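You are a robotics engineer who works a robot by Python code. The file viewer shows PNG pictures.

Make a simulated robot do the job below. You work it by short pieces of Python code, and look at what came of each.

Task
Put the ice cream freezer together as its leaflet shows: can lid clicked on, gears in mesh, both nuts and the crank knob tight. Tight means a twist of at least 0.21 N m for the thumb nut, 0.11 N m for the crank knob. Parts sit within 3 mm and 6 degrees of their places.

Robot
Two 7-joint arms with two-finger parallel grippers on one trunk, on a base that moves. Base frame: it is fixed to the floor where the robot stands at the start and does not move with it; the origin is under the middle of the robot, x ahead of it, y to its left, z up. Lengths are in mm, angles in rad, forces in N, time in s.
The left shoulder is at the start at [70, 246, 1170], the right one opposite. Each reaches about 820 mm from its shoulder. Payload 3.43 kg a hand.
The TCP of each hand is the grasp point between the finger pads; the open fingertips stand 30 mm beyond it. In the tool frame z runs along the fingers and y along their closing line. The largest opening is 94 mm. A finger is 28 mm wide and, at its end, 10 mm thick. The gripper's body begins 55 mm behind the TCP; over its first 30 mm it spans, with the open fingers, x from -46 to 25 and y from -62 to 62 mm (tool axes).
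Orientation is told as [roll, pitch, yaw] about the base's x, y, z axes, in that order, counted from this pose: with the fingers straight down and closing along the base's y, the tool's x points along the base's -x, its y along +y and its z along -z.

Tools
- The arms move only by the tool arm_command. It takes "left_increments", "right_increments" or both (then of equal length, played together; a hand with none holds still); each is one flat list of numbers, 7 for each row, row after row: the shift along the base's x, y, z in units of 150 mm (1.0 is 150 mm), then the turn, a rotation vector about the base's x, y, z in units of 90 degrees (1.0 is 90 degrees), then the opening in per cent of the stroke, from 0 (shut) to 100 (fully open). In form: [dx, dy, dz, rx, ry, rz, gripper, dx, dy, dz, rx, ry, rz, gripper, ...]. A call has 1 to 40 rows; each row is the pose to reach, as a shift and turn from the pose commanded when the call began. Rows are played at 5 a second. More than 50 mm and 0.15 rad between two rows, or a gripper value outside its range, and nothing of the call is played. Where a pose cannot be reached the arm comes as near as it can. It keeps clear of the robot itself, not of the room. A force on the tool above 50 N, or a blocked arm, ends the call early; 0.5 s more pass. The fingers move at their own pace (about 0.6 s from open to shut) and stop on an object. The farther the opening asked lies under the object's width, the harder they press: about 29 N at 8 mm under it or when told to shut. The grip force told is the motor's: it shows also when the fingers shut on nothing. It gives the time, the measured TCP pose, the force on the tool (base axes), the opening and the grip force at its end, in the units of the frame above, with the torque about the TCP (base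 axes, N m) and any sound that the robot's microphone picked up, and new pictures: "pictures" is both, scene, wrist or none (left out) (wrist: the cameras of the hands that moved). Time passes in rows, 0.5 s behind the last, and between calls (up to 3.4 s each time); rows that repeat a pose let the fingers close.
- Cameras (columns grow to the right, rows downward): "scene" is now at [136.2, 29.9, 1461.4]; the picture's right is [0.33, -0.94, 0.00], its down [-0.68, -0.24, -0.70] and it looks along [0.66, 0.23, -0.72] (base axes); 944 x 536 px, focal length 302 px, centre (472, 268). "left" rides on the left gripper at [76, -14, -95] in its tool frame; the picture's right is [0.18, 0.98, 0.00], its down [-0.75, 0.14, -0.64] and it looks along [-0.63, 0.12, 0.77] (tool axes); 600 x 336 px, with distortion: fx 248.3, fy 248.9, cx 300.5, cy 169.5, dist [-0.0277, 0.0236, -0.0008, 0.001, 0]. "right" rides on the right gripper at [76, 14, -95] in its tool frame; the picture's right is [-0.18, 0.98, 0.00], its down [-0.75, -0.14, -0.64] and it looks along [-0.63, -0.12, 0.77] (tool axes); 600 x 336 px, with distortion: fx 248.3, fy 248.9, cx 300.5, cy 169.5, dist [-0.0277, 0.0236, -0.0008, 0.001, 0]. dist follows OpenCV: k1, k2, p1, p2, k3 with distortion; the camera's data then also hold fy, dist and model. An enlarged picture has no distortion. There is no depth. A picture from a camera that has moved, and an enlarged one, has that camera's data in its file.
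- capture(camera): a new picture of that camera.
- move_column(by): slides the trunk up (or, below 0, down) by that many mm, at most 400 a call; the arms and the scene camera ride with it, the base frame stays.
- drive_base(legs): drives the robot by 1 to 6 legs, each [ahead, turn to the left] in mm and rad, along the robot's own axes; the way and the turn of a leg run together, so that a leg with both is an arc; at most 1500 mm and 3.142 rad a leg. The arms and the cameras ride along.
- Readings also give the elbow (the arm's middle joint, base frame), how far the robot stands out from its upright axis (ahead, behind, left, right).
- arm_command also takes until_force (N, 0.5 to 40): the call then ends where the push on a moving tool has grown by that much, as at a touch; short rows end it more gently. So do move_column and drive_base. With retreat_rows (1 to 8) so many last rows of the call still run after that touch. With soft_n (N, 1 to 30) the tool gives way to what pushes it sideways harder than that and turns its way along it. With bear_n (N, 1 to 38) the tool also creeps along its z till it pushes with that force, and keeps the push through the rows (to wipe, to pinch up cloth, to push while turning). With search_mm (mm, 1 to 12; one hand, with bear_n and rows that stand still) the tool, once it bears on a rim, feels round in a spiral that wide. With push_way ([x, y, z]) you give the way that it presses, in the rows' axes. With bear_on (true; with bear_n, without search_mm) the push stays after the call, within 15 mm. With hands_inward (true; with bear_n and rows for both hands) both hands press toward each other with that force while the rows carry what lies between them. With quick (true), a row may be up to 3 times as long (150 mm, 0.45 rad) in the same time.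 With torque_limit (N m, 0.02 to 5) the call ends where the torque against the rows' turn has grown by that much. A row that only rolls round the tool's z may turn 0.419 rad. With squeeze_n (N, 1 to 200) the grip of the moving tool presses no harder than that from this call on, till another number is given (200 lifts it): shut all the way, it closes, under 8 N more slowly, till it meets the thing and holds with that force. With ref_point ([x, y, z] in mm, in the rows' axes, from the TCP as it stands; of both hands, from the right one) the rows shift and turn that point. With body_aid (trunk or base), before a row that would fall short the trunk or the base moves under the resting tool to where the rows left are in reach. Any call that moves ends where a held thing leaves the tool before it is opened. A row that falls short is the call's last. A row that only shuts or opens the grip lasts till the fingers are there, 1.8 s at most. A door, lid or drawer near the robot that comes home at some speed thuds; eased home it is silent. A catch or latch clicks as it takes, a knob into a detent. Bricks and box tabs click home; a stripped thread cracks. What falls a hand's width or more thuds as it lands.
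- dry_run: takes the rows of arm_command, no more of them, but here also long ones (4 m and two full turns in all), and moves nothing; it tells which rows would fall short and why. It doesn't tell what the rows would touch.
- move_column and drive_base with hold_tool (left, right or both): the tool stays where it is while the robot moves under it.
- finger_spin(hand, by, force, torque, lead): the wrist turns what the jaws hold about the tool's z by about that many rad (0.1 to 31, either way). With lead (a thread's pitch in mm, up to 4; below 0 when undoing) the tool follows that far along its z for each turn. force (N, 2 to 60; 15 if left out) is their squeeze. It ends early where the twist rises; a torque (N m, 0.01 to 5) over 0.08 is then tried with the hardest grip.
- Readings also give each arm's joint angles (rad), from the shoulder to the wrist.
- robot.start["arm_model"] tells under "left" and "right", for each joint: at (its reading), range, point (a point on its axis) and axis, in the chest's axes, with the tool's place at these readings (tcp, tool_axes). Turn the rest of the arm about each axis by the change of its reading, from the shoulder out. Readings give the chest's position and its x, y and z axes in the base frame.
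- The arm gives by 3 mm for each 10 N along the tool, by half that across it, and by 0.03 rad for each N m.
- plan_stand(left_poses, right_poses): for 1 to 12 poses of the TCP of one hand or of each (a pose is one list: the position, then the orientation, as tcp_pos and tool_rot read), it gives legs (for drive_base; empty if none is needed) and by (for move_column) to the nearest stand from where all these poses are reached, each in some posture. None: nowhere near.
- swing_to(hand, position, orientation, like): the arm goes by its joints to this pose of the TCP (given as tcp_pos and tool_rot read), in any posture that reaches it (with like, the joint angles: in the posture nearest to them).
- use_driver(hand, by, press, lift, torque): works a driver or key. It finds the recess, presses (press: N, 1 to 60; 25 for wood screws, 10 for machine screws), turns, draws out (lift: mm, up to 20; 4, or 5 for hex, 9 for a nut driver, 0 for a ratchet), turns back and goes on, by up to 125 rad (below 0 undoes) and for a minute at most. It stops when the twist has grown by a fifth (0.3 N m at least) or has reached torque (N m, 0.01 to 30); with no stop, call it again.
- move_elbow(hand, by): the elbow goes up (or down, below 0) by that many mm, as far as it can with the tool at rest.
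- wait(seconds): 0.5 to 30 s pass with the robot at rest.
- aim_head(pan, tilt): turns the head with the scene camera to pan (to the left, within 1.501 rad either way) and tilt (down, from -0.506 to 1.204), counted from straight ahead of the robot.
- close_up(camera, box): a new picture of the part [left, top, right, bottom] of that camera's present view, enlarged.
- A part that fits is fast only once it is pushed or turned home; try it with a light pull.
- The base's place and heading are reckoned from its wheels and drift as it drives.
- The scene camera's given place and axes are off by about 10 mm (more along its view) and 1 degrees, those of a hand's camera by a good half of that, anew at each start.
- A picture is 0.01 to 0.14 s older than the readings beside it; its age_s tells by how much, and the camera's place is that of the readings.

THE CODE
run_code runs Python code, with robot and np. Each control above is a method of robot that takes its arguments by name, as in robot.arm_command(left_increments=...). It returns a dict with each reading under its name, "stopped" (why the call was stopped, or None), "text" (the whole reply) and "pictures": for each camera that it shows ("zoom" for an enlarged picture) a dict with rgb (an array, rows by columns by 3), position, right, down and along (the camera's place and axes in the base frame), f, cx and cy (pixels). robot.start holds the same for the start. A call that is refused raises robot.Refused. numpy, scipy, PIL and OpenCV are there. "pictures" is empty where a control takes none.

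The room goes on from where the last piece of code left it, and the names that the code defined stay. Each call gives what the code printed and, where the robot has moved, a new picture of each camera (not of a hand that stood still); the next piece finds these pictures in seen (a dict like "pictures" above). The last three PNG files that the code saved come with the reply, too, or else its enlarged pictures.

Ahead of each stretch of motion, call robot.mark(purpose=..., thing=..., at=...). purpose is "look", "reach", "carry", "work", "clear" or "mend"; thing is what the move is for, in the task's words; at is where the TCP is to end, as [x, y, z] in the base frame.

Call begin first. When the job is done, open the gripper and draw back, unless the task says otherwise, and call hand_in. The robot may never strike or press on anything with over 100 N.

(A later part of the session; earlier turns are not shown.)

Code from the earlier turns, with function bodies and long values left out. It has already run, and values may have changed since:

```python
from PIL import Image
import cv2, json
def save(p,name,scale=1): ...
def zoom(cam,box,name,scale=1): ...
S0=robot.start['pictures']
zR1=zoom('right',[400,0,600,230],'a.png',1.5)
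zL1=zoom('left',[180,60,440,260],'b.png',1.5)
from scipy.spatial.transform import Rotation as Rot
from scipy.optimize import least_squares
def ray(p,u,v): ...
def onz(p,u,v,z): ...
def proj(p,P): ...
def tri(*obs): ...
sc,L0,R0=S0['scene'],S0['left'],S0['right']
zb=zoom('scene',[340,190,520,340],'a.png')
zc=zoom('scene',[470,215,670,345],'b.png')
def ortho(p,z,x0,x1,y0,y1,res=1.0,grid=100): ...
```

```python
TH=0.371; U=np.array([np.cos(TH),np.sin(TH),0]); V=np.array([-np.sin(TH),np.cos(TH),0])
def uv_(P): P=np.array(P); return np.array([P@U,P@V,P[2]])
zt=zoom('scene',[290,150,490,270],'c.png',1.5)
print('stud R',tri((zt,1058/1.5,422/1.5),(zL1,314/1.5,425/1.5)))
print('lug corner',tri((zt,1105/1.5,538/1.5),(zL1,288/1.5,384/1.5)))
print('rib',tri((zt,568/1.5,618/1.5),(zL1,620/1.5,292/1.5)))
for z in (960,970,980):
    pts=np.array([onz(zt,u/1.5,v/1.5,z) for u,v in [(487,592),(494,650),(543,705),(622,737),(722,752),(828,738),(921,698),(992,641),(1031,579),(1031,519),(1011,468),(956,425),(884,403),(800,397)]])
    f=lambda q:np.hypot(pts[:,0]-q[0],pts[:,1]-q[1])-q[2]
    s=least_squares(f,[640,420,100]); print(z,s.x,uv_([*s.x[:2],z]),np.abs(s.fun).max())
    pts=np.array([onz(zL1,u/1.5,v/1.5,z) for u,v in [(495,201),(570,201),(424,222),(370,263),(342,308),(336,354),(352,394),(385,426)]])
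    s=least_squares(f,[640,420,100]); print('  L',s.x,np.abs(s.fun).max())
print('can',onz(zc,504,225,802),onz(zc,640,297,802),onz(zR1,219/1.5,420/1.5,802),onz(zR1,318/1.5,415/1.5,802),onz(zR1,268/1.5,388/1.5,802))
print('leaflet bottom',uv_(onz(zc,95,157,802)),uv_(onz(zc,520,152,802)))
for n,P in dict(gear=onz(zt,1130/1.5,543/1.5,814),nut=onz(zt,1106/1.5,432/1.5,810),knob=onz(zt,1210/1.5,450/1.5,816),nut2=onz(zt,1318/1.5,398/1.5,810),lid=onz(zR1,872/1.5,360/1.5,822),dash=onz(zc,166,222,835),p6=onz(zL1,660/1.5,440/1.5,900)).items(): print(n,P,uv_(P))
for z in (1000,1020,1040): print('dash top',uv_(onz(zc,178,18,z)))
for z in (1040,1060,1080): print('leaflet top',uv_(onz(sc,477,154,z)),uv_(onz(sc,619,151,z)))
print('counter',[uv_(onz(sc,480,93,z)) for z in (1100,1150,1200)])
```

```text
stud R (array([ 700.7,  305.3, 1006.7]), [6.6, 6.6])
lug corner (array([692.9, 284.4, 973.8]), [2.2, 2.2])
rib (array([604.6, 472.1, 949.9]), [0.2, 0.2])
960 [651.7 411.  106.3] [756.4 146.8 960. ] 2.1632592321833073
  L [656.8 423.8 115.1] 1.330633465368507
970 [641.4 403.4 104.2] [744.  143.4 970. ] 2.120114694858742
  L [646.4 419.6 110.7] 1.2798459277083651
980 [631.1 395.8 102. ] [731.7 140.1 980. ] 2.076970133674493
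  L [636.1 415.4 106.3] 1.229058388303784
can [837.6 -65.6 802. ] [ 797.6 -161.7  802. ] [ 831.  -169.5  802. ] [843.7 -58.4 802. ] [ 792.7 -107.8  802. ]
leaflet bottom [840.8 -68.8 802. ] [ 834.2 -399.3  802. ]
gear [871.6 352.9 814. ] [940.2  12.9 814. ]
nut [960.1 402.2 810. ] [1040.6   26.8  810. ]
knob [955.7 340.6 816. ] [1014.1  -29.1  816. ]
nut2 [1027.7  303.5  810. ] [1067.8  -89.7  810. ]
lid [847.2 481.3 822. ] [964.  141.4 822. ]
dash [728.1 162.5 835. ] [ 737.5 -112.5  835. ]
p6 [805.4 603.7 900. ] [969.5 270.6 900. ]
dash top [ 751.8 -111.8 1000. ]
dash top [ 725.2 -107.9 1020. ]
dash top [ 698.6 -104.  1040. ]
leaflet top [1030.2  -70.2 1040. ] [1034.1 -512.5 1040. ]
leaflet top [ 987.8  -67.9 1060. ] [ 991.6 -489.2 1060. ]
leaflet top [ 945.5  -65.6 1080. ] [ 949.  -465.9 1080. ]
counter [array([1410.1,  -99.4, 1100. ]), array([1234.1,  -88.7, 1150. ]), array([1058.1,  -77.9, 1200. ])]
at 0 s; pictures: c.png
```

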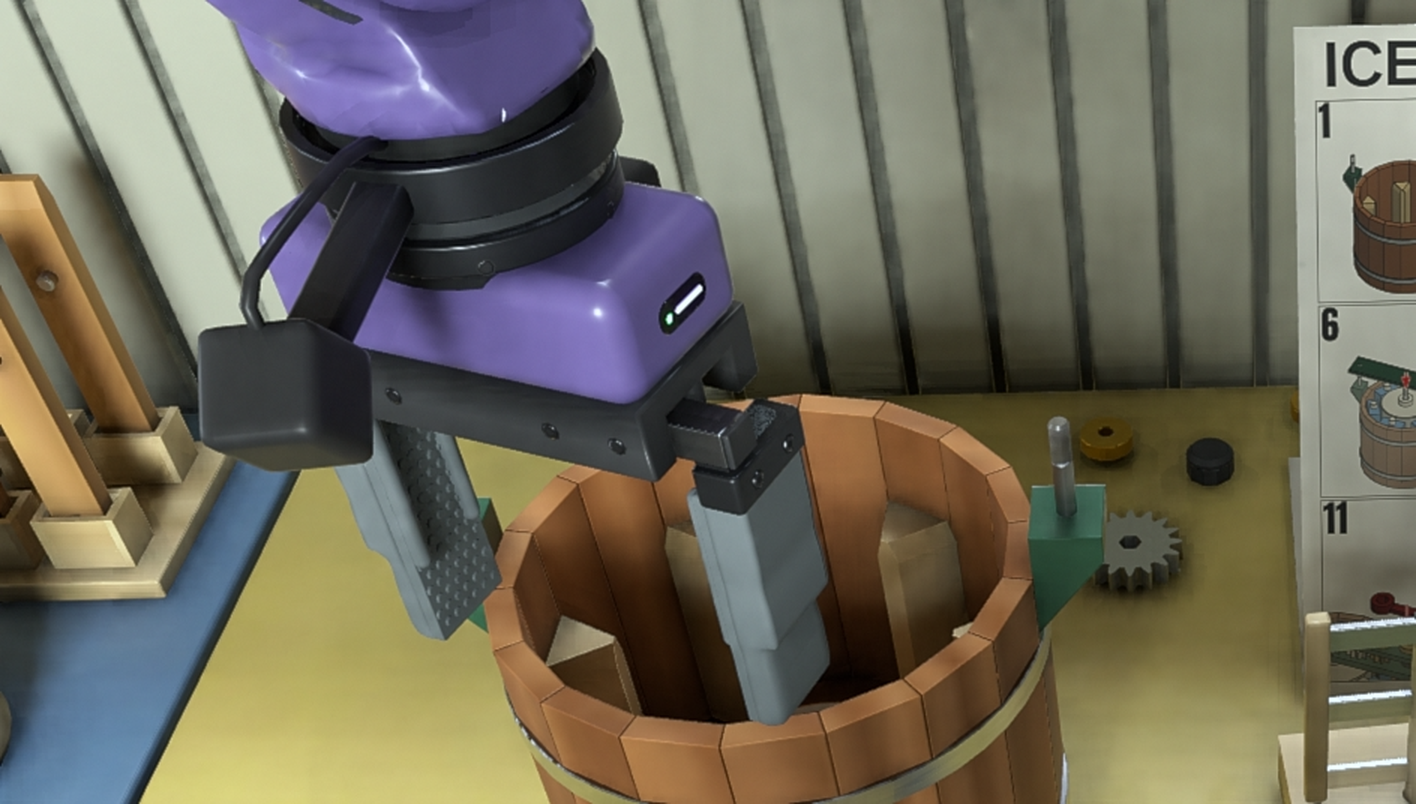

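```python
AM=robot.start['arm_model']
def fk(hand,q,full=False):
    m=AM[hand]; R=np.eye(3); t=np.zeros(3); pts=[]
    for i in range(7):
        p=np.array(m['point'][i]); a=np.array(m['axis'][i]); a=a/np.linalg.norm(a)
        pts.append(R@p+t)
        Ri=Rot.from_rotvec(a*(q[i]-m['at'][i])).as_matrix()
        t=t+R@(p-Ri@p); R=R@Ri
    P=R@np.array(m['tcp'])+t; Rt=R@np.array(m['tool_axes']).T
    return (P,Rt,np.array(pts)) if full else (P,Rt)
RT0=np.diag([-1.,1,-1])
def Rtool(rpy): return Rot.from_euler('xyz',rpy).as_matrix()@RT0
def ik(hand,P,Rt,q0=None,w=0.02):
    m=AM[hand]; rg=np.array(m['range']); q0=np.array(m['at'] if q0 is None else q0); q0=np.clip(q0,rg[:,0]+.021,rg[:,1]-.021)
    def f(q):
        p,r=fk(hand,q); return np.r_[(p-P),200*Rot.from_matrix(r@Rt.T).as_rotvec(),w*(q-q0)*10]
    s=least_squares(f,q0,bounds=(rg[:,0]+.02,rg[:,1]-.02))
    return s.x,np.linalg.norm(s.fun[:6])
for h in ('left','right'):
    p=np.array(AM[h]['point']); print(h,np.linalg.norm(p[3]-p[1]),np.linalg.norm(p[5]-p[3]))
    for x in (550,600,650,680,700):
        print(x,[round(ik(h,np.array([x,246 if h=='left' else -246,z]),RT0)[1],1) for z in (-340,-250,-190,-50)])
def B(u,v,z): return list(u*U+v*V+np.array([0,0,z]))
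try:
    r=robot.plan_stand(left_poses=[B(1020,20,835)+[0,0,TH],B(740,145,1100)+[0,0,TH]],right_poses=[B(740,145,1100)+[0,0,TH],B(735,-405,960)+[0,0,TH]]); print(r['text'])
    r=robot.plan_stand(left_poses=[B(1040,-80,835)+[0,0,TH]]); print(r['text'])
    r=robot.plan_stand(left_poses=[B(960,140,835)+[0,0,TH],B(740,145,1100)+[0,0,TH],B(570,300,835)+[0,0,TH]],right_poses=[B(740,145,1100)+[0,0,TH],B(735,-405,960)+[0,0,TH],B(568,-115,835)+[0,0,TH]]); print(r['text'])
except robot.Refused as e: print(e)
zz=robot.close_up(camera='scene',box=[250,320,680,536])['pictures']['zoom']
for u,v in [(472,463),(607,522),(367,523)]: print(onz(zz,u,v,300))
print('legs',uv_(onz(zz,273,308,0)),uv_(onz(zz,688,293,0)))
```

```text
left 291.07610688615443 335.86059608117176
550 [np.float64(0.0), np.float64(0.0), np.float64(0.0), np.float64(0.0)]
600 [np.float64(0.0), np.float64(0.0), np.float64(0.0), np.float64(0.0)]
650 [np.float64(0.0), np.float64(0.0), np.float64(0.0), np.float64(0.0)]
680 [np.float64(1.1), np.float64(0.0), np.float64(0.0), np.float64(0.0)]
700 [np.float64(15.4), np.float64(4.5), np.float64(2.4), np.float64(13.6)]
right 291.0188481868486 335.82002620451334
550 [np.float64(0.0), np.float64(0.0), np.float64(0.0), np.float64(17.1)]
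600 [np.float64(0.0), np.float64(0.7), np.float64(7.1), np.float64(31.8)]
650 [np.float64(17.4), np.float64(19.9), np.float64(25.4), np.float64(48.3)]
680 [np.float64(31.2), np.float64(32.5), np.float64(37.4), np.float64(59.2)]
700 [np.float64(41.1), np.float64(41.5), np.float64(45.9), np.float64(66.9)]
legs: [[0.0, 0.541], [437.3, 0.0], [0.0, -0.541]]
by: -100.0
legs: [[0.0, 0.166], [456.2, 0.0], [0.0, -0.166]]
by: 0.0
legs: None
by: None
[248.1  91.3 300. ]
[248.3 -99.2 300. ]
[143.2 201.1 300. ]
legs [559.3 394.1   0. ] [ 555.8 -446.7   -0. ]
at 0 s; pictures: scene, 022_zoom.png
```

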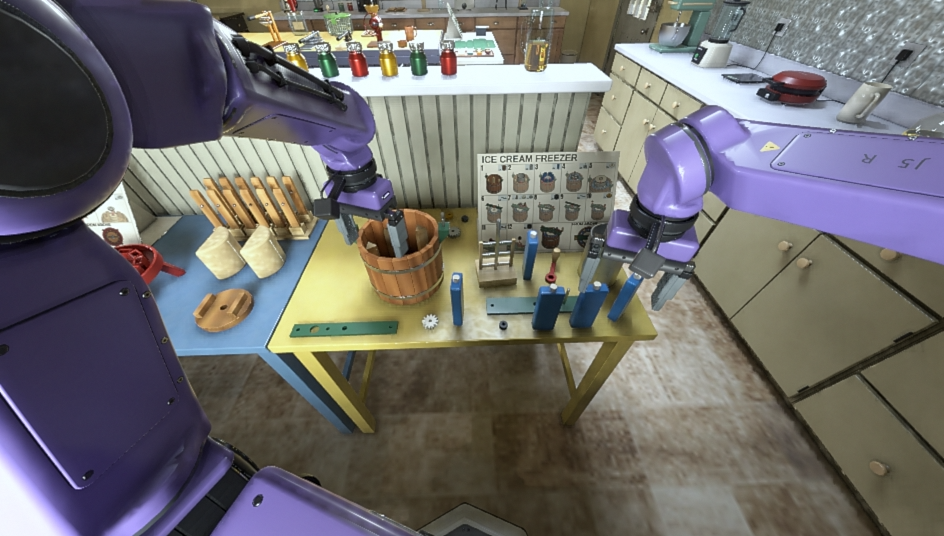

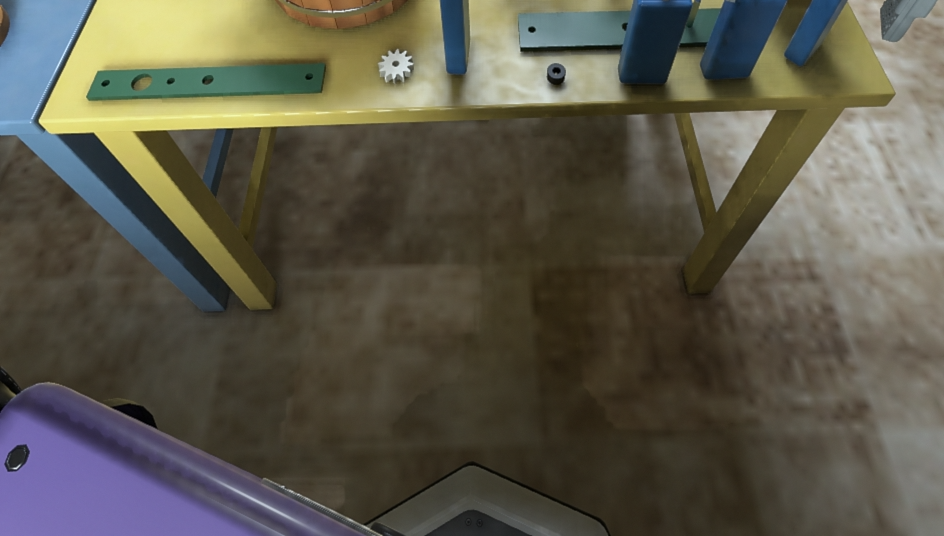

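```python
np.set_printoptions(precision=2,suppress=True,linewidth=180)
rng=np.random.default_rng(0)
def iks(hand,P,Rt,n=30):
    rg=np.array(AM[hand]['range']); out=[]
    for i in range(n):
        q,e=ik(hand,P,Rt,rng.uniform(rg[:,0],rg[:,1]),w=0.001)
        if e<0.5: out.append(q)
    return out
for h,P in (('right',[481,-87,-36]),('left',[462,329,-43]),('right',[390,165,-100])):
    print(h,P)
    for q in sorted(iks(h,np.array(P,float),RT0,24),key=lambda q:(np.sign(q[5]),q[2])):
        print(q,fk(h,q,True)[2][3])
```

```text
right [481, -87, -36]
[ 2.83 -0.12  0.35  1.66  0.39 -1.36  0.75] [ 184.67 -200.9   263.61]
[ 2.63  0.23  0.69  1.66 -0.09 -1.47  1.17] [ 230.87 -294.94  237.56]
[ 2.59  0.27  0.74  1.66 -0.15 -1.51  1.22] [ 237.69 -305.55  230.31]
[ 2.52  0.34  0.83  1.66 -0.22 -1.56  1.31] [ 248.5  -320.91  217.34]
[ 2.39  0.43  1.01  1.66 -0.34 -1.69  1.46] [ 268.07 -344.29  189.25]
[ 2.17  0.52  1.28  1.66 -0.45 -1.9   1.66] [ 293.66 -365.49  142.83]
[ 2.07  0.54  1.4   1.66 -0.48 -2.    1.75] [ 303.48 -370.2   121.48]
[ 1.79  0.54  1.74  1.66 -0.5  -2.31  2.01] [ 325.83 -370.15   61.72]
[ 1.71  0.53  1.83  1.66 -0.49 -2.42  2.1 ] [ 330.85 -366.86   44.92]
[ 2.64  0.22  0.67  1.66  2.23  1.46 -2.84] [ 228.11 -290.34  240.29]
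[ 2.11  0.53  1.35  1.66  1.4   1.96 -2.7 ] [ 299.56 -368.52  130.34]
[ 1.97  0.55  1.52  1.66  1.21  2.1  -2.74] [ 311.84 -372.21  101.35]
[ 1.71  0.53  1.83  1.66  0.81  2.42 -2.89] [ 330.73 -366.93   45.39]
[ 1.64  0.5   1.93  1.66  0.65  2.54 -2.98] [ 335.44 -361.91   27.6 ]
left [462, 329, -43]
[-0.42  2.15 -2.55  1.84 -0.46 -1.85  1.13] [162.17 480.2  146.5 ]
[-0.63  2.03 -2.27  1.84 -0.49 -2.02  1.28] [172.83 495.51 109.41]
[ 2.83 -0.27 -0.43  1.84  0.79 -1.35 -0.15] [182.98 180.07 259.99]
[ 2.86  0.84  0.38  1.84 -0.39 -1.68  0.96] [153.   454.75 185.33]
[ 2.83  0.88  0.42  1.84 -0.4  -1.71  1.  ] [154.65 460.77 177.55]
[ 2.77  0.95  0.52  1.84 -0.44 -1.8   1.08] [159.12 473.55 158.4 ]
[ 2.07  1.19  1.4   1.84 -0.48 -2.28  1.49] [189.4  504.72  59.99]
[ 1.6   1.17  1.95  1.84 -0.4  -2.58  1.74] [206.53 502.7   15.37]
[ 1.45  1.14  2.14  1.84 -0.32 -2.73  1.88] [213.49 499.33  -1.32]
[-1.05  1.95 -1.77  1.84  1.02  2.27  2.98] [188.5  504.58  62.34]
[-1.05  1.95 -1.77  1.84  1.02  2.27  2.98] [188.5  504.58  62.34]
[-1.13  1.94 -1.66  1.84  0.96  2.31  2.96] [191.46 505.04  54.18]
[1.38 1.12 2.23 1.84 0.34 2.84 2.57] [217.33 496.89 -10.27]
right [390, 165, -100]
[ 2.49 -0.38  0.95  1.33  0.03 -1.38  1.5 ] [ 240.4  -116.1   196.66]
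[ 2.49 -0.38  0.95  1.33  0.03 -1.38  1.5 ] [ 240.4  -116.1   196.66]
[ 2.49 -0.38  0.95  1.33  0.03 -1.38  1.5 ] [ 240.4  -116.1   196.66]
[ 2.45 -0.35  1.    1.33 -0.04 -1.4   1.56] [ 250.84 -123.17  191.81]
[ 2.38 -0.31  1.06  1.33 -0.14 -1.44  1.63] [ 264.86 -132.27  183.51]
[ 2.36 -0.3   1.08  1.33 -0.17 -1.45  1.66] [ 269.35 -135.08  180.38]
[ 2.35 -0.3   1.09  1.33 -0.19 -1.46  1.67] [ 271.1  -136.16  179.09]
[ 2.28 -0.27  1.16  1.33 -0.28 -1.51  1.74] [ 284.32 -144.04  168.07]
[ 2.26 -0.26  1.18  1.33 -0.3  -1.53  1.76] [ 288.46 -146.4   164.1 ]
[ 2.22 -0.24  1.21  1.33 -0.34 -1.55  1.8 ] [ 294.33 -149.63  158.  ]
[ 1.67 -0.19  1.73  1.33 -0.76 -2.15  2.28] [ 346.67 -163.18   33.61]
[ 1.53 -0.22  1.87  1.33 -0.8  -2.36  2.41] [ 346.1  -154.97   -1.92]
[ 2.35 -0.3   1.09  1.33  2.11  1.46 -2.31] [ 271.56 -136.38  178.71]
[ 2.21 -0.24  1.22  1.33  1.86  1.57 -2.25] [ 296.89 -150.94  155.1 ]
[ 2.08 -0.2   1.34  1.33  1.64  1.68 -2.23] [ 315.4  -159.88  130.1 ]
[ 2.05 -0.2   1.37  1.33  1.59  1.71 -2.23] [ 318.92 -161.34  124.24]
at 0 s; pictures: none, as the robot has not moved
```

```python
def legs_end(legs,x=0,y=0,h=0):
    for a,t in legs:
        if abs(t)<1e-6: x+=a*np.cos(h); y+=a*np.sin(h)
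        else: x+=a/t*(np.sin(h+t)-np.sin(h)); y+=-a/t*(np.cos(h+t)-np.cos(h))
        h+=t
    return x,y,h
for u in (900,1000,1040,1080,1150):
    r=robot.plan_stand(left_poses=[B(u,100,835)+[0,0,TH]])
    if r['legs'] is not None:
        x,y,h=legs_end(r['legs']); print(u,uv_([x,y,0]),h,r['by'])
    else: print(u,None)
```

```text
900 [ 279.59 -108.76    0.  ] 0.0 0.0
1000 [376.63 -66.2    0.  ] 0.0 0.0
1040 [ 419.38 -163.15    0.  ] 0.0 0.0
1080 [446.65 -92.87   0.  ] 0.0 0.0
1150 [ 516.34 -120.9     0.  ] 0.0 0.0
at 0 s; pictures: scene
```

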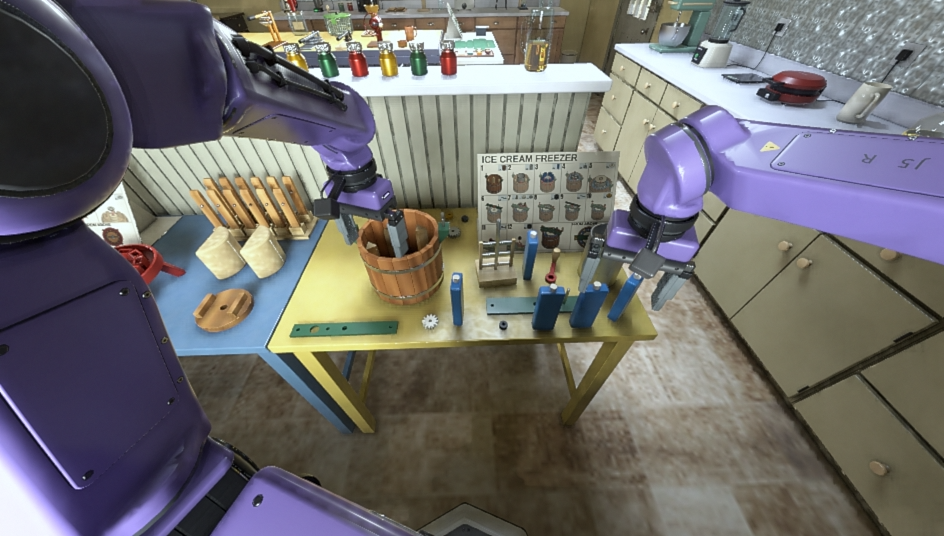

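```python
import time,pickle,os,glob
LAST={k:v for k,v in robot.start.items() if k not in('pictures','arm_model','text')}
VIEWS={}
STAND=0
def shot(cam,box=None,mag=4,name=None):
    """stitched pinhole picture of box (native px) at magnification mag"""
    W,H=(944,536) if cam=='scene' else (600,336)
    if box is None: box=[0,0,W,H]
    box=[max(0,box[0]),max(0,box[1]),min(W,box[2]),min(H,box[3])]
    tw,th=W/mag,H/mag
    nx=max(1,int(np.ceil((box[2]-box[0]-tw)/(tw*0.9)-1e-6))+1); ny=max(1,int(np.ceil((box[3]-box[1]-th)/(th*0.9)-1e-6))+1)
    xs=np.linspace(box[0],box[2]-tw,nx) if nx>1 else [np.clip((box[0]+box[2]-tw)/2,0,W-tw)]
    ys=np.linspace(box[1],box[3]-th,ny) if ny>1 else [np.clip((box[1]+box[3]-th)/2,0,H-th)]
    tiles=[robot.close_up(camera=cam,box=[float(x),float(y),float(min(W,x+tw)),float(min(H,y+th))])['pictures']['zoom'] for y in ys for x in xs]
    f=float(np.median([t['f'] for t in tiles]))
    x0=min(-t['cx']/t['f'] for t in tiles); x1=max((t['rgb'].shape[1]-t['cx'])/t['f'] for t in tiles)
    y0=min(-t['cy']/t['f'] for t in tiles); y1=max((t['rgb'].shape[0]-t['cy'])/t['f'] for t in tiles)
    w,h=int(round((x1-x0)*f)),int(round((y1-y0)*f)); cx,cy=-x0*f,-y0*f
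    acc=np.zeros((h,w,3),np.float32); ws=np.zeros((h,w),np.float32)
    for t in tiles:
        s=f/t['f']; M=np.array([[s,0,cx-s*t['cx']+0.5*s-0.5],[0,s,cy-s*t['cy']+0.5*s-0.5]])
        hh,ww=t['rgb'].shape[:2]
        wt=np.minimum.outer(np.minimum(np.arange(hh)+1,hh-np.arange(hh)),np.minimum(np.arange(ww)+1,ww-np.arange(ww))).astype(np.float32)
        a=cv2.warpAffine(t['rgb'].astype(np.float32),M,(w,h),flags=cv2.INTER_CUBIC,borderMode=cv2.BORDER_REPLICATE); b=cv2.warpAffine(wt,M,(w,h))
        acc+=a*b[...,None]; ws+=b
    t=tiles[0]
    p=dict(rgb=np.clip(acc/np.maximum(ws,1e-6)[...,None],0,255).astype(np.uint8),f=f,cx=cx-0.5,cy=cy-0.5,cam=cam,stand=STAND,rd=dict(LAST),
           **{k:np.array(t[k],float) for k in('position','right','down','along')})
    if name: VIEWS[name]=p; p['name']=name
    return p
t0=time.time()
shot('scene',[260,140,680,355],6,'s0'); print(time.time()-t0)
shot('left',[0,0,600,260],4,'l0'); shot('right',[220,0,600,250],4,'r0'); print(time.time()-t0)
for k,v in VIEWS.items(): print(k,v['rgb'].shape,v['f'],v['cx'],v['cy'])
save(VIEWS['s0'],'a.png',0.6); save(VIEWS['l0'],'b.png',0.65); save(VIEWS['r0'],'c.png',0.9)
```

```text
39.22353720664978
77.08248949050903
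s0 (1290, 2520, 3) 1810.3 1271.421561584793 767.4
l0 (1026, 2362, 3) 973.7 1185.236656217346 667.1027063181725
r0 (987, 1502, 3) 975.6 323.0602798929821 668.405412636345
at 0 s; pictures: a.png, b.png, c.png
```

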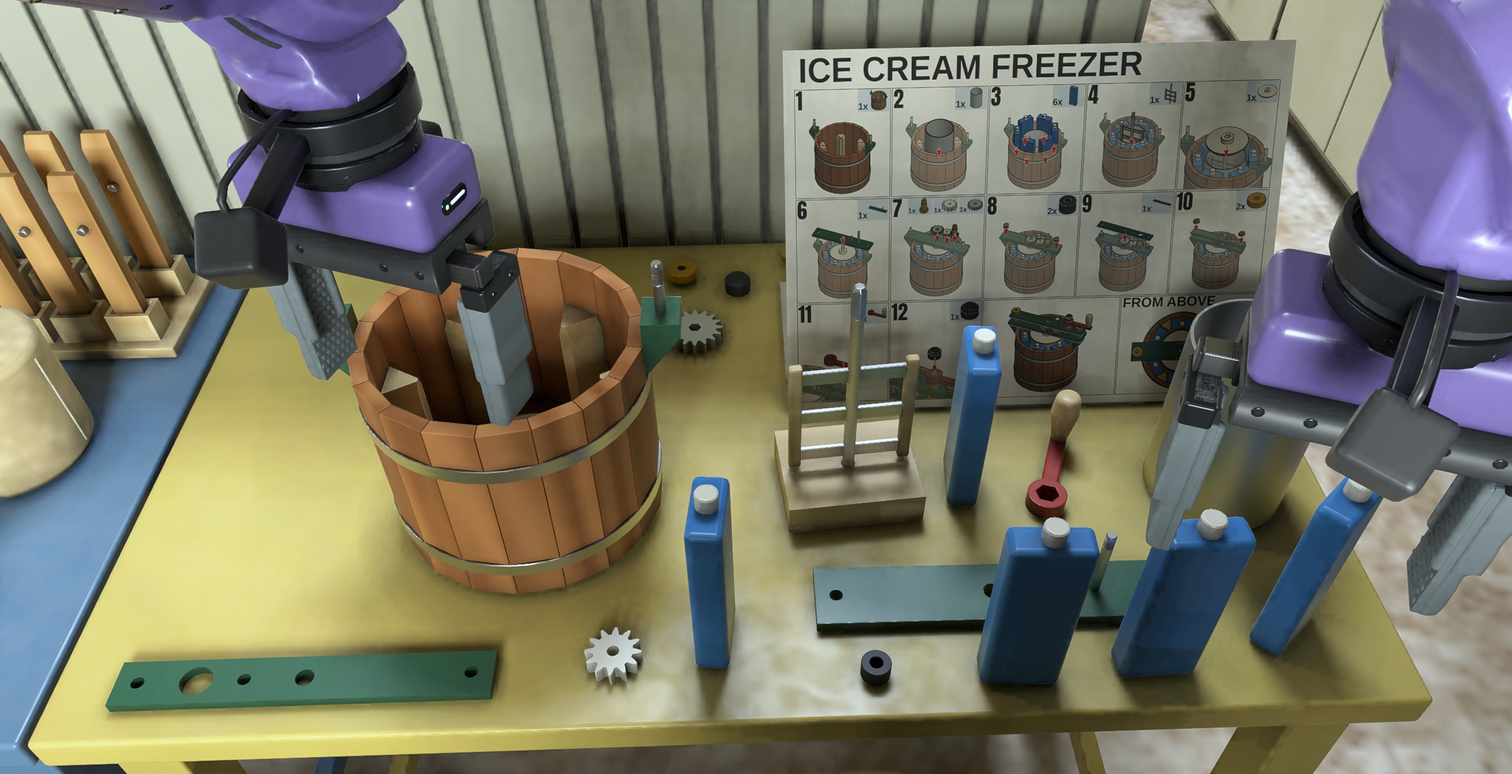

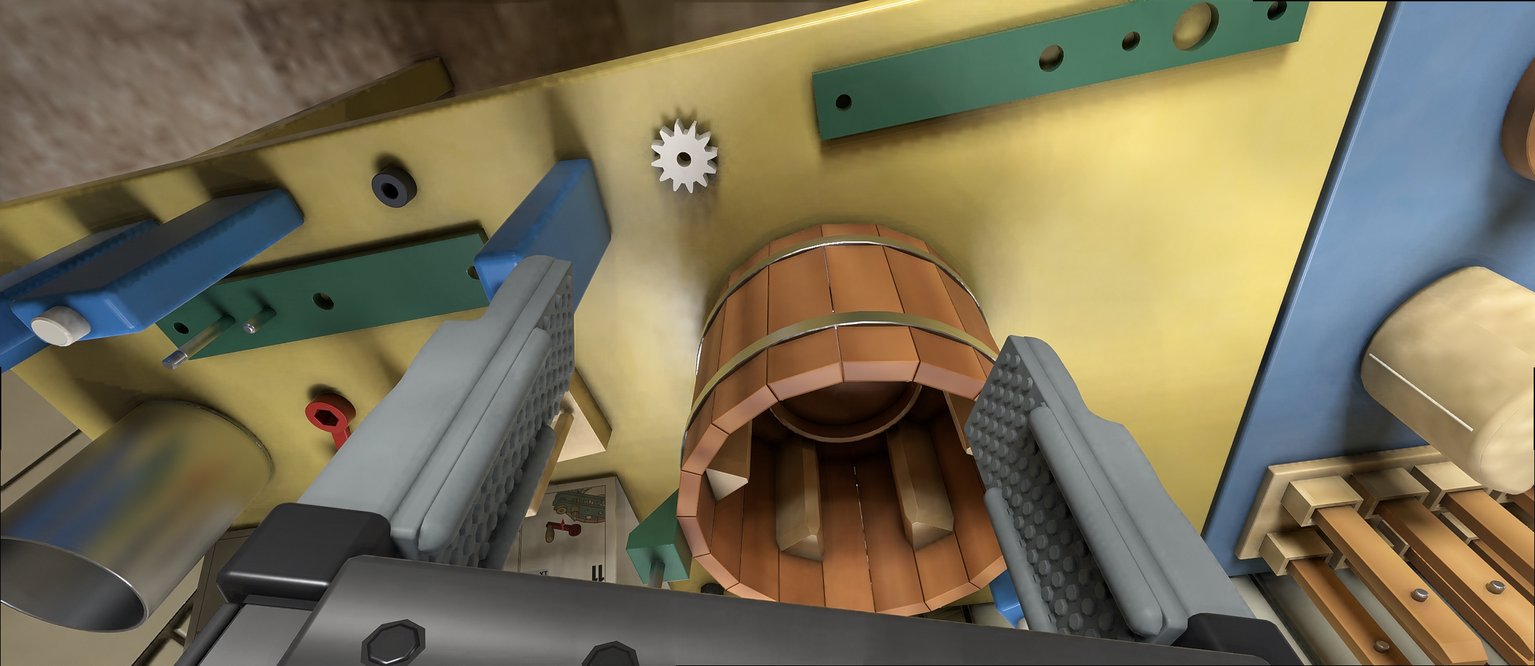

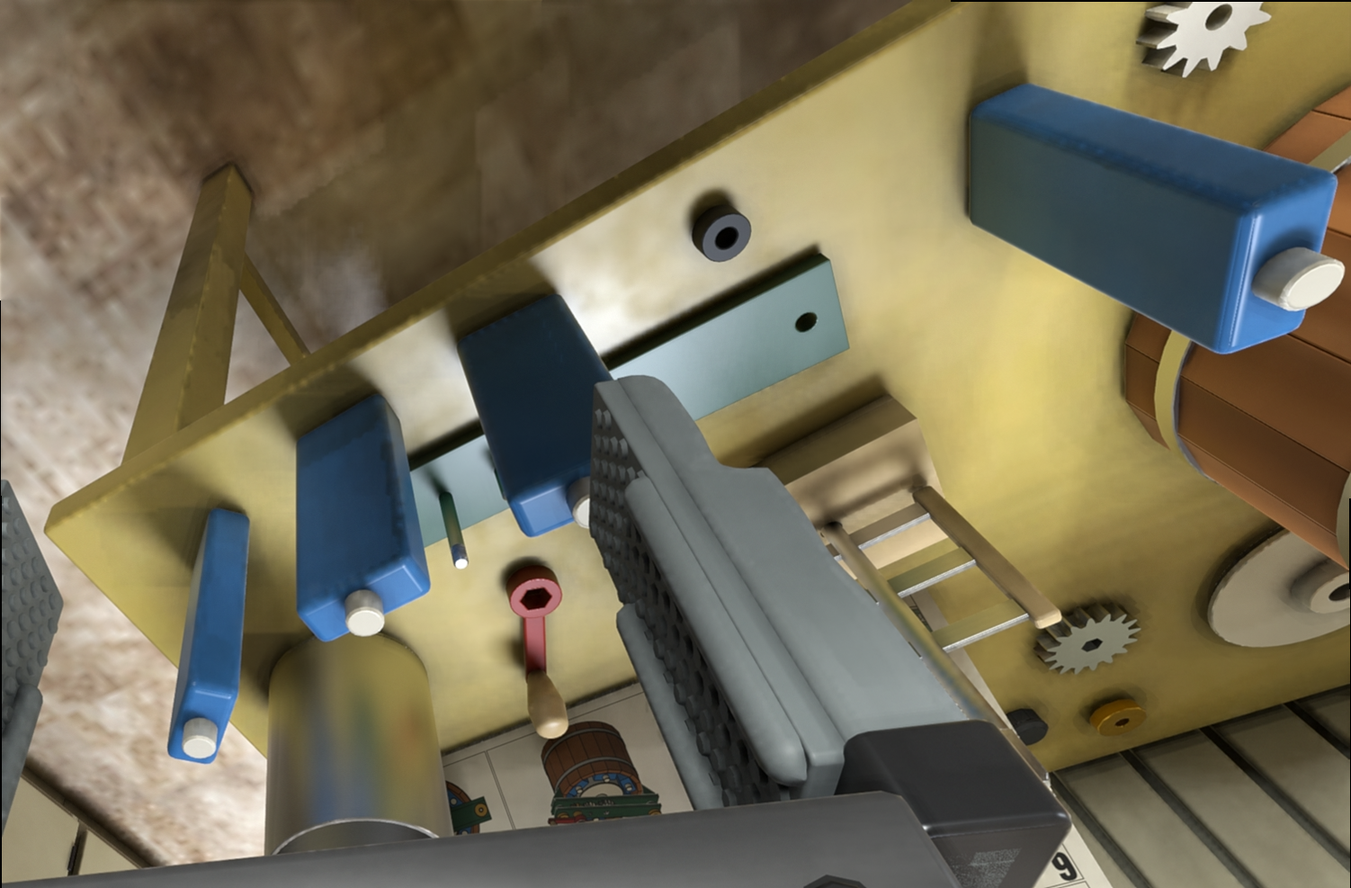

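```python
def upd(r,show=True):
    LAST.update({k:v for k,v in r.items() if k not in('pictures','text')})
    if show: print(r['text'])
    return r
robot.mark(purpose='reach',thing='can',at=[800,110,1134])
r=upd(robot.drive_base(legs=[[120,0.371],[228,0]])); STAND=1
robot.mark(purpose='look',thing='ice cream freezer parts',at=list(LAST['right_tcp_pos']))
r=upd(robot.aim_head(pan=0.12,tilt=1.03),False)
print({k:v for k,v in r['pictures']['scene'].items() if k!='rgb'})
```

```text
time_s: 3.6
left_tcp_pos: [643.2, 583.8, 1127.0]
left_tool_rot: [-0.001, -0.001, 0.377]
left_ft_force: [-0.8, -0.3, 0.1]
left_ft_torque: [-0.02, 0.01, 0.02]
left_gripper_width: 93.8
left_gripper_force: 0.0
left_joint angles: [2.902, -0.072, -0.279, 1.841, 0.508, -1.288, 0.033]
left_elbow: [403.4, 386.2, 1441.4]
right_tcp_pos: [814.4, 203.7, 1135.8]
right_tool_rot: [-0.001, -0.002, 0.375]
right_ft_force: [-0.2, -0.6, 0.5]
right_ft_torque: [0.03, -0.02, -0.01]
right_gripper_width: 93.9
right_gripper_force: 0.1
right_joint angles: [2.463, 0.384, 0.915, 1.655, 1.894, 1.621, -2.728]
right_elbow: [697.5, -106.1, 1375.9]
trunk travel left (down, up): [-750.0, 90.0]
robot x, y, heading: [335.1, 108.7, 0.376]
stands out: [535.0, 272.0, 391.0, 409.0]
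chest position: [333.1, 107.0, 1170.3]
chest axes: [[0.9299, 0.3677, 0.0009], [-0.3677, 0.9299, 0.0], [-0.0008, -0.0003, 1.0]]
head pan, tilt: [0.333, 0.801]
{'position': array([ 447.8,  163.3, 1442.4]), 'right': array([ 0.48, -0.88,  0.  ]), 'down': array([-0.75, -0.41, -0.52]), 'along': array([ 0.45,  0.25, -0.86]), 'f': 301.8, 'cx': 472.0, 'cy': 268.0, 'age_s': 0.026}
at 5 s; pictures: scene, right, left
```

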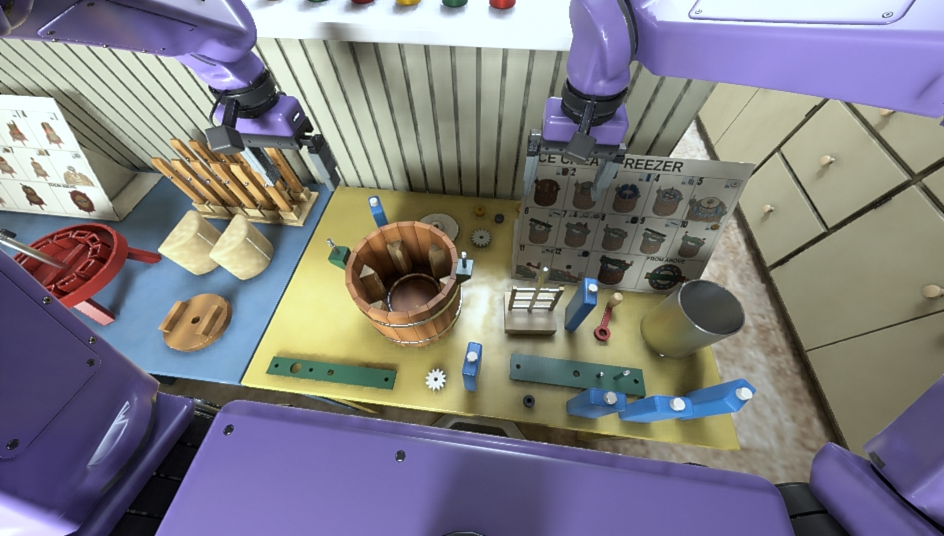

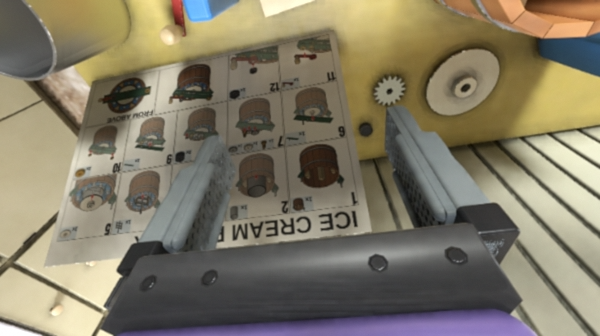

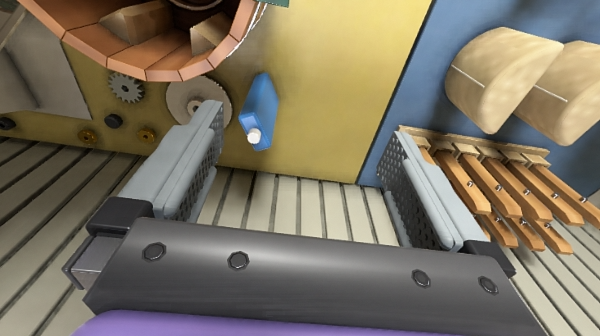

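```python
t0=time.time()
shot('scene',[240,150,770,450],6,'s1')
shot('left',[0,0,450,230],4,'l1'); shot('right',[0,0,600,270],4,'r1'); print(time.time()-t0)
for k,v in VIEWS.items(): print(k,v['rgb'].shape,v['f'],v['cx'],v['cy'])
save(VIEWS['s1'],'a.png',0.5); save(VIEWS['l1'],'b.png',0.85); save(VIEWS['r1'],'c.png',0.65)
```

```text
130.5040409564972
s0 (1290, 2520, 3) 1810.3 1271.421561584793 767.4
l0 (1026, 2362, 3) 973.7 1185.236656217346 667.1027063181725
r0 (987, 1502, 3) 975.6 323.0602798929821 668.405412636345
s1 (1799, 3179, 3) 1810.0 1391.1306570149748 707.2826879522731
l1 (908, 1780, 3) 974.2 1185.845538140021 667.359765625
r1 (1066, 2362, 3) 973.7 1185.236656217346 667.1027063181725
at 5 s; pictures: a.png, b.png, c.png
```

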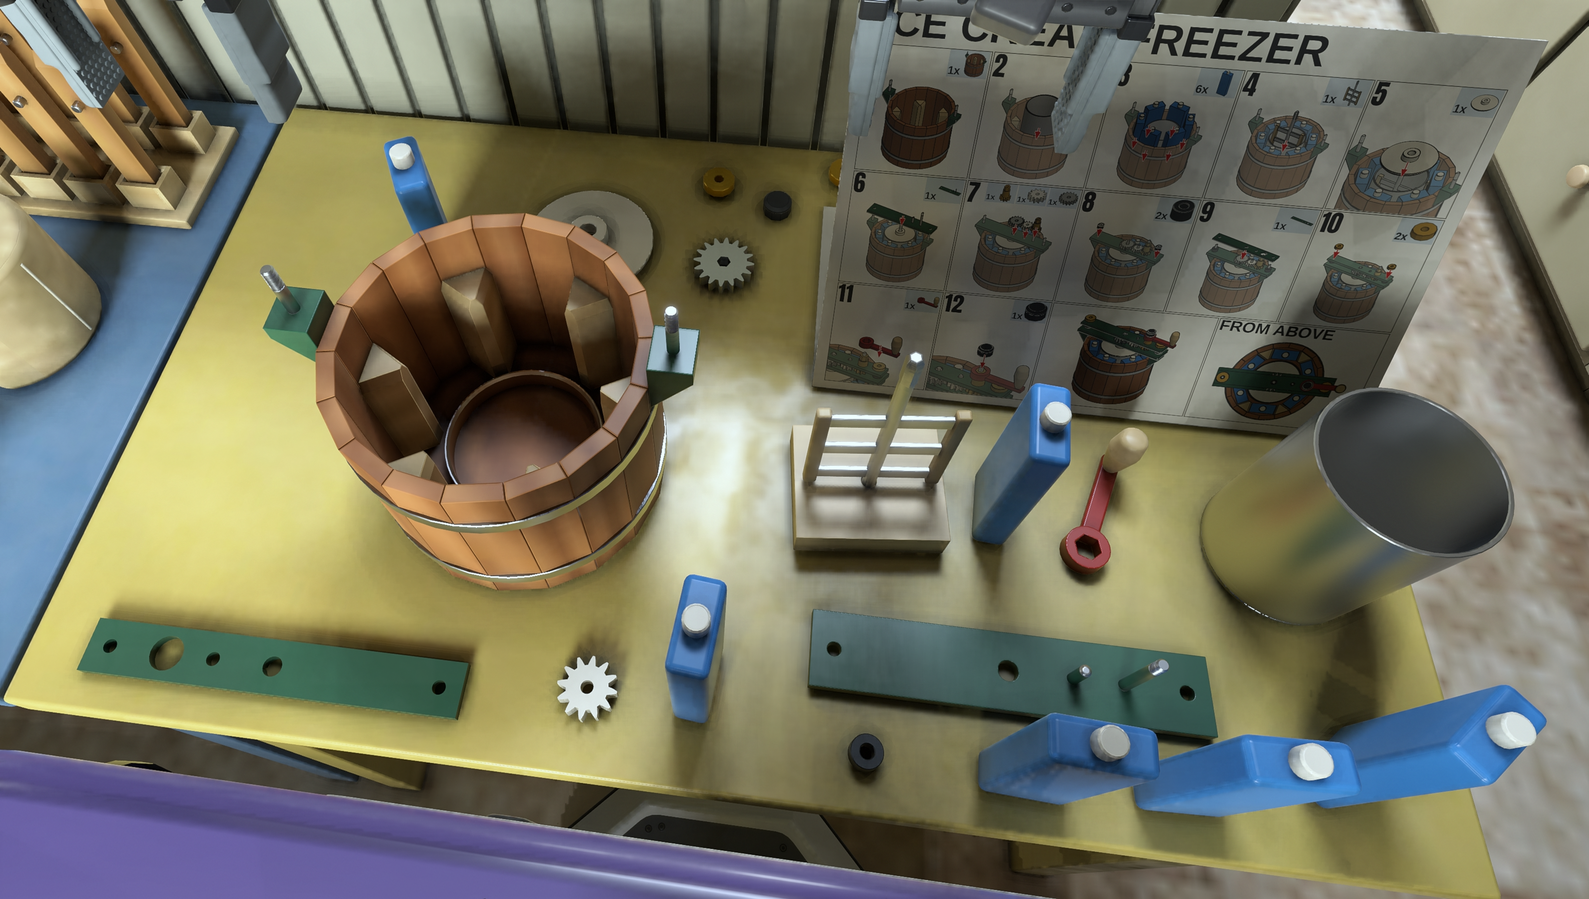

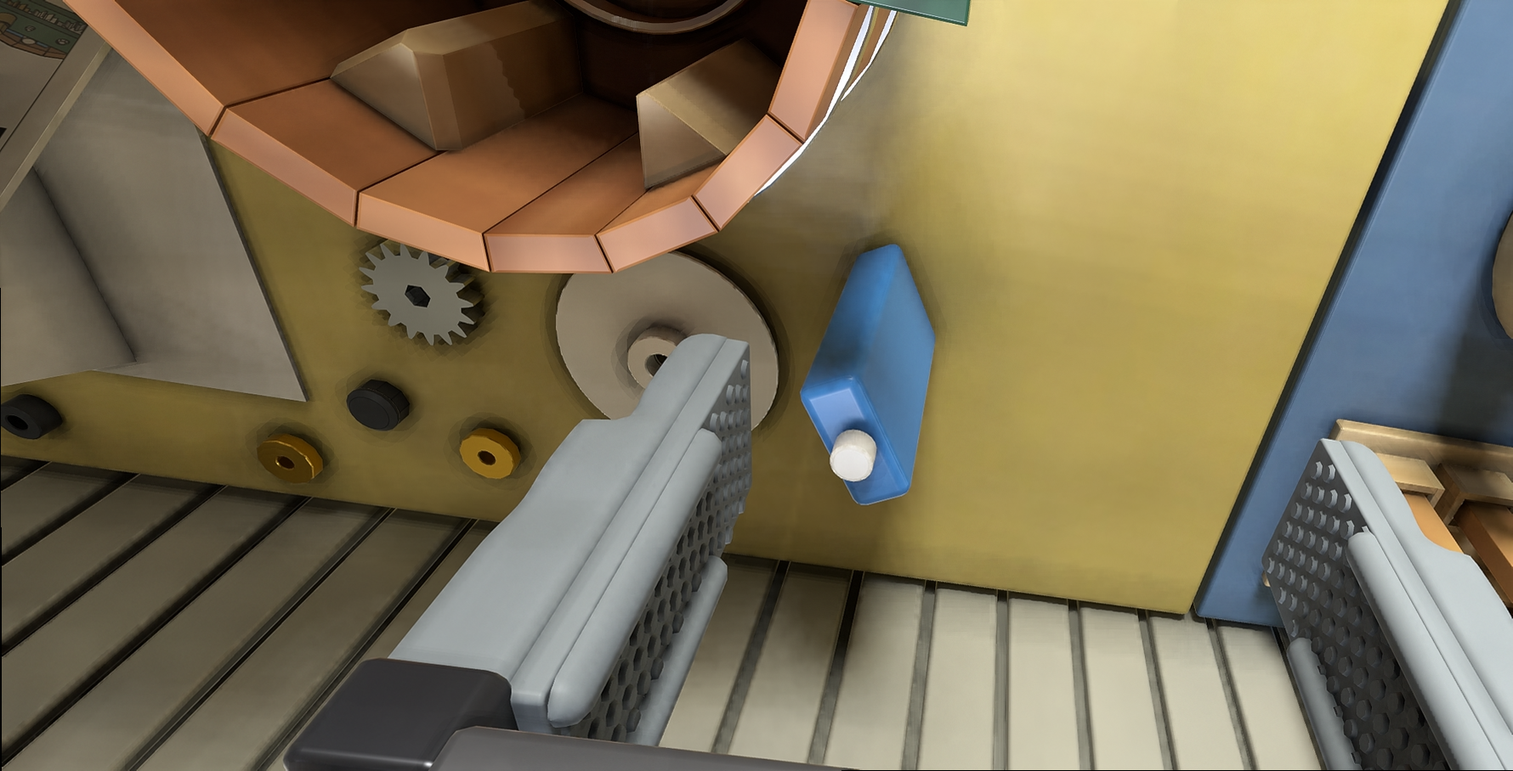

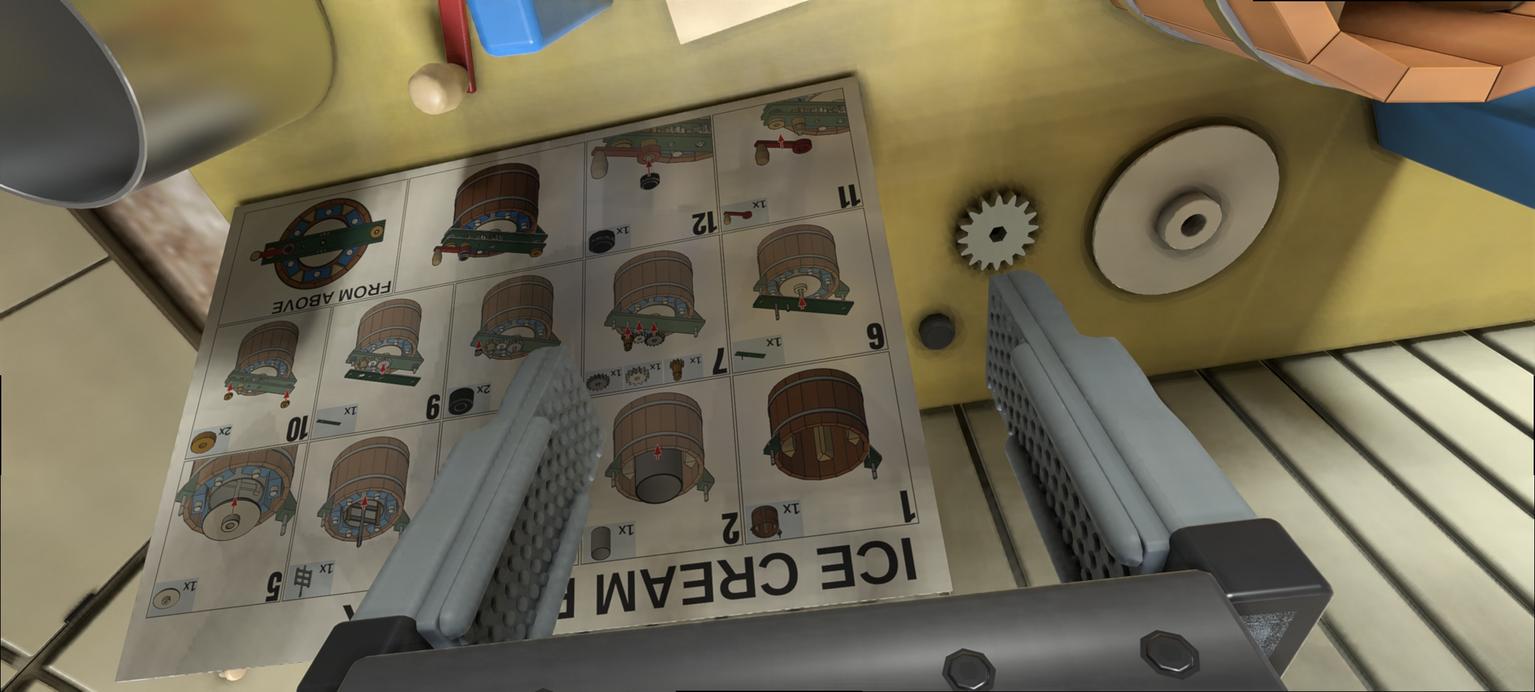

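```python
from scipy.ndimage import map_coordinates, gaussian_filter
def sample(p,P):
    uv=proj(p,P.reshape(-1,3)).reshape(-1,2)
    if '_f' not in p: p['_f']=cv2.GaussianBlur(p['rgb'].astype(np.float32),(0,0),0.8)
    return np.stack([map_coordinates(p['_f'][...,c],[uv[:,1],uv[:,0]],order=1,mode='nearest') for c in range(3)],-1).reshape(P.shape[:-1]+(3,))
def fitcircle(p,C,r,dr=1.5,dc=2.0,fixr=False,arc=None,n=72):
    """horizontal circle near C (3D, z fixed): returns centre, radius, score"""
    C=np.array(C,float); a=np.linspace(0,2*np.pi,n,endpoint=False) if arc is None else np.linspace(*arc,n)
    D=np.stack([np.cos(a),np.sin(a),0*a],-1)
    px=np.linalg.norm(C-p['position'])/p['f']; e=max(0.15,px*0.9)
    def score(cs,rr):
        P=cs[:,None,:]+D[None]*rr
        g=np.linalg.norm(np.sqrt(sample(p,P+D*e)+4)-np.sqrt(sample(p,P-D*e)+4),axis=-1)
        return np.sqrt(g).mean(1)
    best=(-1,C,r); step=max(px*0.8,dc/8)
    for it in range(3):
        g=np.arange(-dc,dc+1e-6,step); cs=best[1]+np.array([[x,y,0] for x in g for y in g]); r0=best[2]; best=(-1,)+best[1:]
        for rr in ([r] if fixr else np.arange(r0-dr,r0+dr+1e-6,step)):
            if rr<0.8: continue
            s=score(cs,rr); i=s.argmax()
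            if s[i]>best[0]: best=(s[i],cs[i],rr)
        dc=dr=step*1.0; step=step/3
    return best[1],best[2],best[0]
OBS={}  # (landmark,view)->(u,v,sigma)
def sheet(items,name,cell=200,cols=7):
    """items: (view, centre uv, half px, list of polylines/points, label)"""
    rows=(len(items)+cols-1)//cols; im=np.zeros((rows*cell,cols*cell,3),np.uint8)
    for i,(p,c,h,pls,lab) in enumerate(items):
        s=cell/(2*h); M=np.array([[s,0,cell/2-s*c[0]],[0,s,cell/2-s*c[1]]])
        t=cv2.warpAffine(p['rgb'],M,(cell,cell),flags=cv2.INTER_CUBIC)
        for pl in pls:
            for q in np.atleast_2d(pl):
                q=M@np.r_[q,1]; cv2.circle(t,(int(q[0]*16),int(q[1]*16)),14,(255,0,255),-1,cv2.LINE_AA,4)
        cv2.putText(t,lab,(2,12),0,0.42,(255,255,255),2); cv2.putText(t,lab,(2,12),0,0.42,(200,0,0),1)
        im[i//cols*cell:(i//cols+1)*cell,i%cols*cell:(i%cols+1)*cell]=t
    Image.fromarray(im).save(name)
def circ(C,r,n=24):
    a=np.linspace(0,2*np.pi,n,endpoint=False); return np.array(C)+r*np.stack([np.cos(a),np.sin(a),0*a],-1)
DS=dict(s0=.6,l0=.65,r0=.9,s1=.5,l1=.85,r1=.65)
CL={'tpA':(808,4,dict(s0=(470,672),l0=(843,101),s1=(438,687))),
'tpC':(808,5.7,dict(s0=(305,677),l0=(1050,58),s1=(272,666))),
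'tpI':(808,4.2,dict(s0=(244,679),l0=(1130,41),s1=(212,658))),
'tpP':(808,10.3,dict(s0=(196,681),l0=(1195,25),s1=(166,653))),
'tpB':(808,4,dict(s0=(137,682),s1=(110,646))),
'wg':(812,3.9,dict(s0=(613,651),l0=(684,159),r0=(1219,16),s1=(586,687))),
'sp1':(814,4,dict(s0=(876,662),l0=(390,190),r0=(726,238),s1=(867,751))),
'lpA':(810,4,dict(s0=(836,595),r0=(806,321),s1=(833,648))),
'lpC':(810,5.8,dict(l0=(323,301),s1=(1008,670))),
'lpB':(810,4,dict(l0=(181,328),s1=(1187,692))),
'crank':(816,8,dict(s0=(1046,494),l0=(326,415),r0=(535,596),s1=(1086,548))),
'gg':(812,4.6,dict(s0=(694,327),r0=(1091,645),s1=(723,261),l1=(417,296),r1=(997,234))),
'nut1':(812,3.2,dict(s0=(681,267),r0=(1122,721),s1=(719,179),l1=(486,457))),
'p1':(958,6.2,dict(s0=(706,493),r0=(1316,283),s1=(697,619))),
'p2':(958,6.2,dict(s0=(1056,528),l0=(50,327),s1=(1113,742))),
'p3':(958,6.2,dict(s0=(1213,519),r0=(365,619),s1=(1315,762))),
'p4':(958,6.2,dict(r0=(198,745),s1=(1516,731))),
'p5':(958,6.2,dict(s0=(984,337),s1=(1056,412))),
'p6':(958,6.2,dict(s1=(401,151),l1=(851,461))),
}
items=[]
for n,(z,r,d) in CL.items():
    for vn,(u,v) in d.items():
        p=VIEWS[vn]; C,rr,s=fitcircle(p,onz(p,u/DS[vn],v/DS[vn],z),r,dr=0.8,dc=1.6)
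        uv=proj(p,C); OBS[n,vn]=(uv[0],uv[1],1.0)
        pc=proj(p,circ(C,rr)); items.append((p,uv,np.abs(pc-uv).max()*1.7,[pc,uv],f'{n} {vn} r{rr:.2f}'))
sheet(items,'a.png',cell=160,cols=10)
```

```text
at 5 s; pictures: a.png
```

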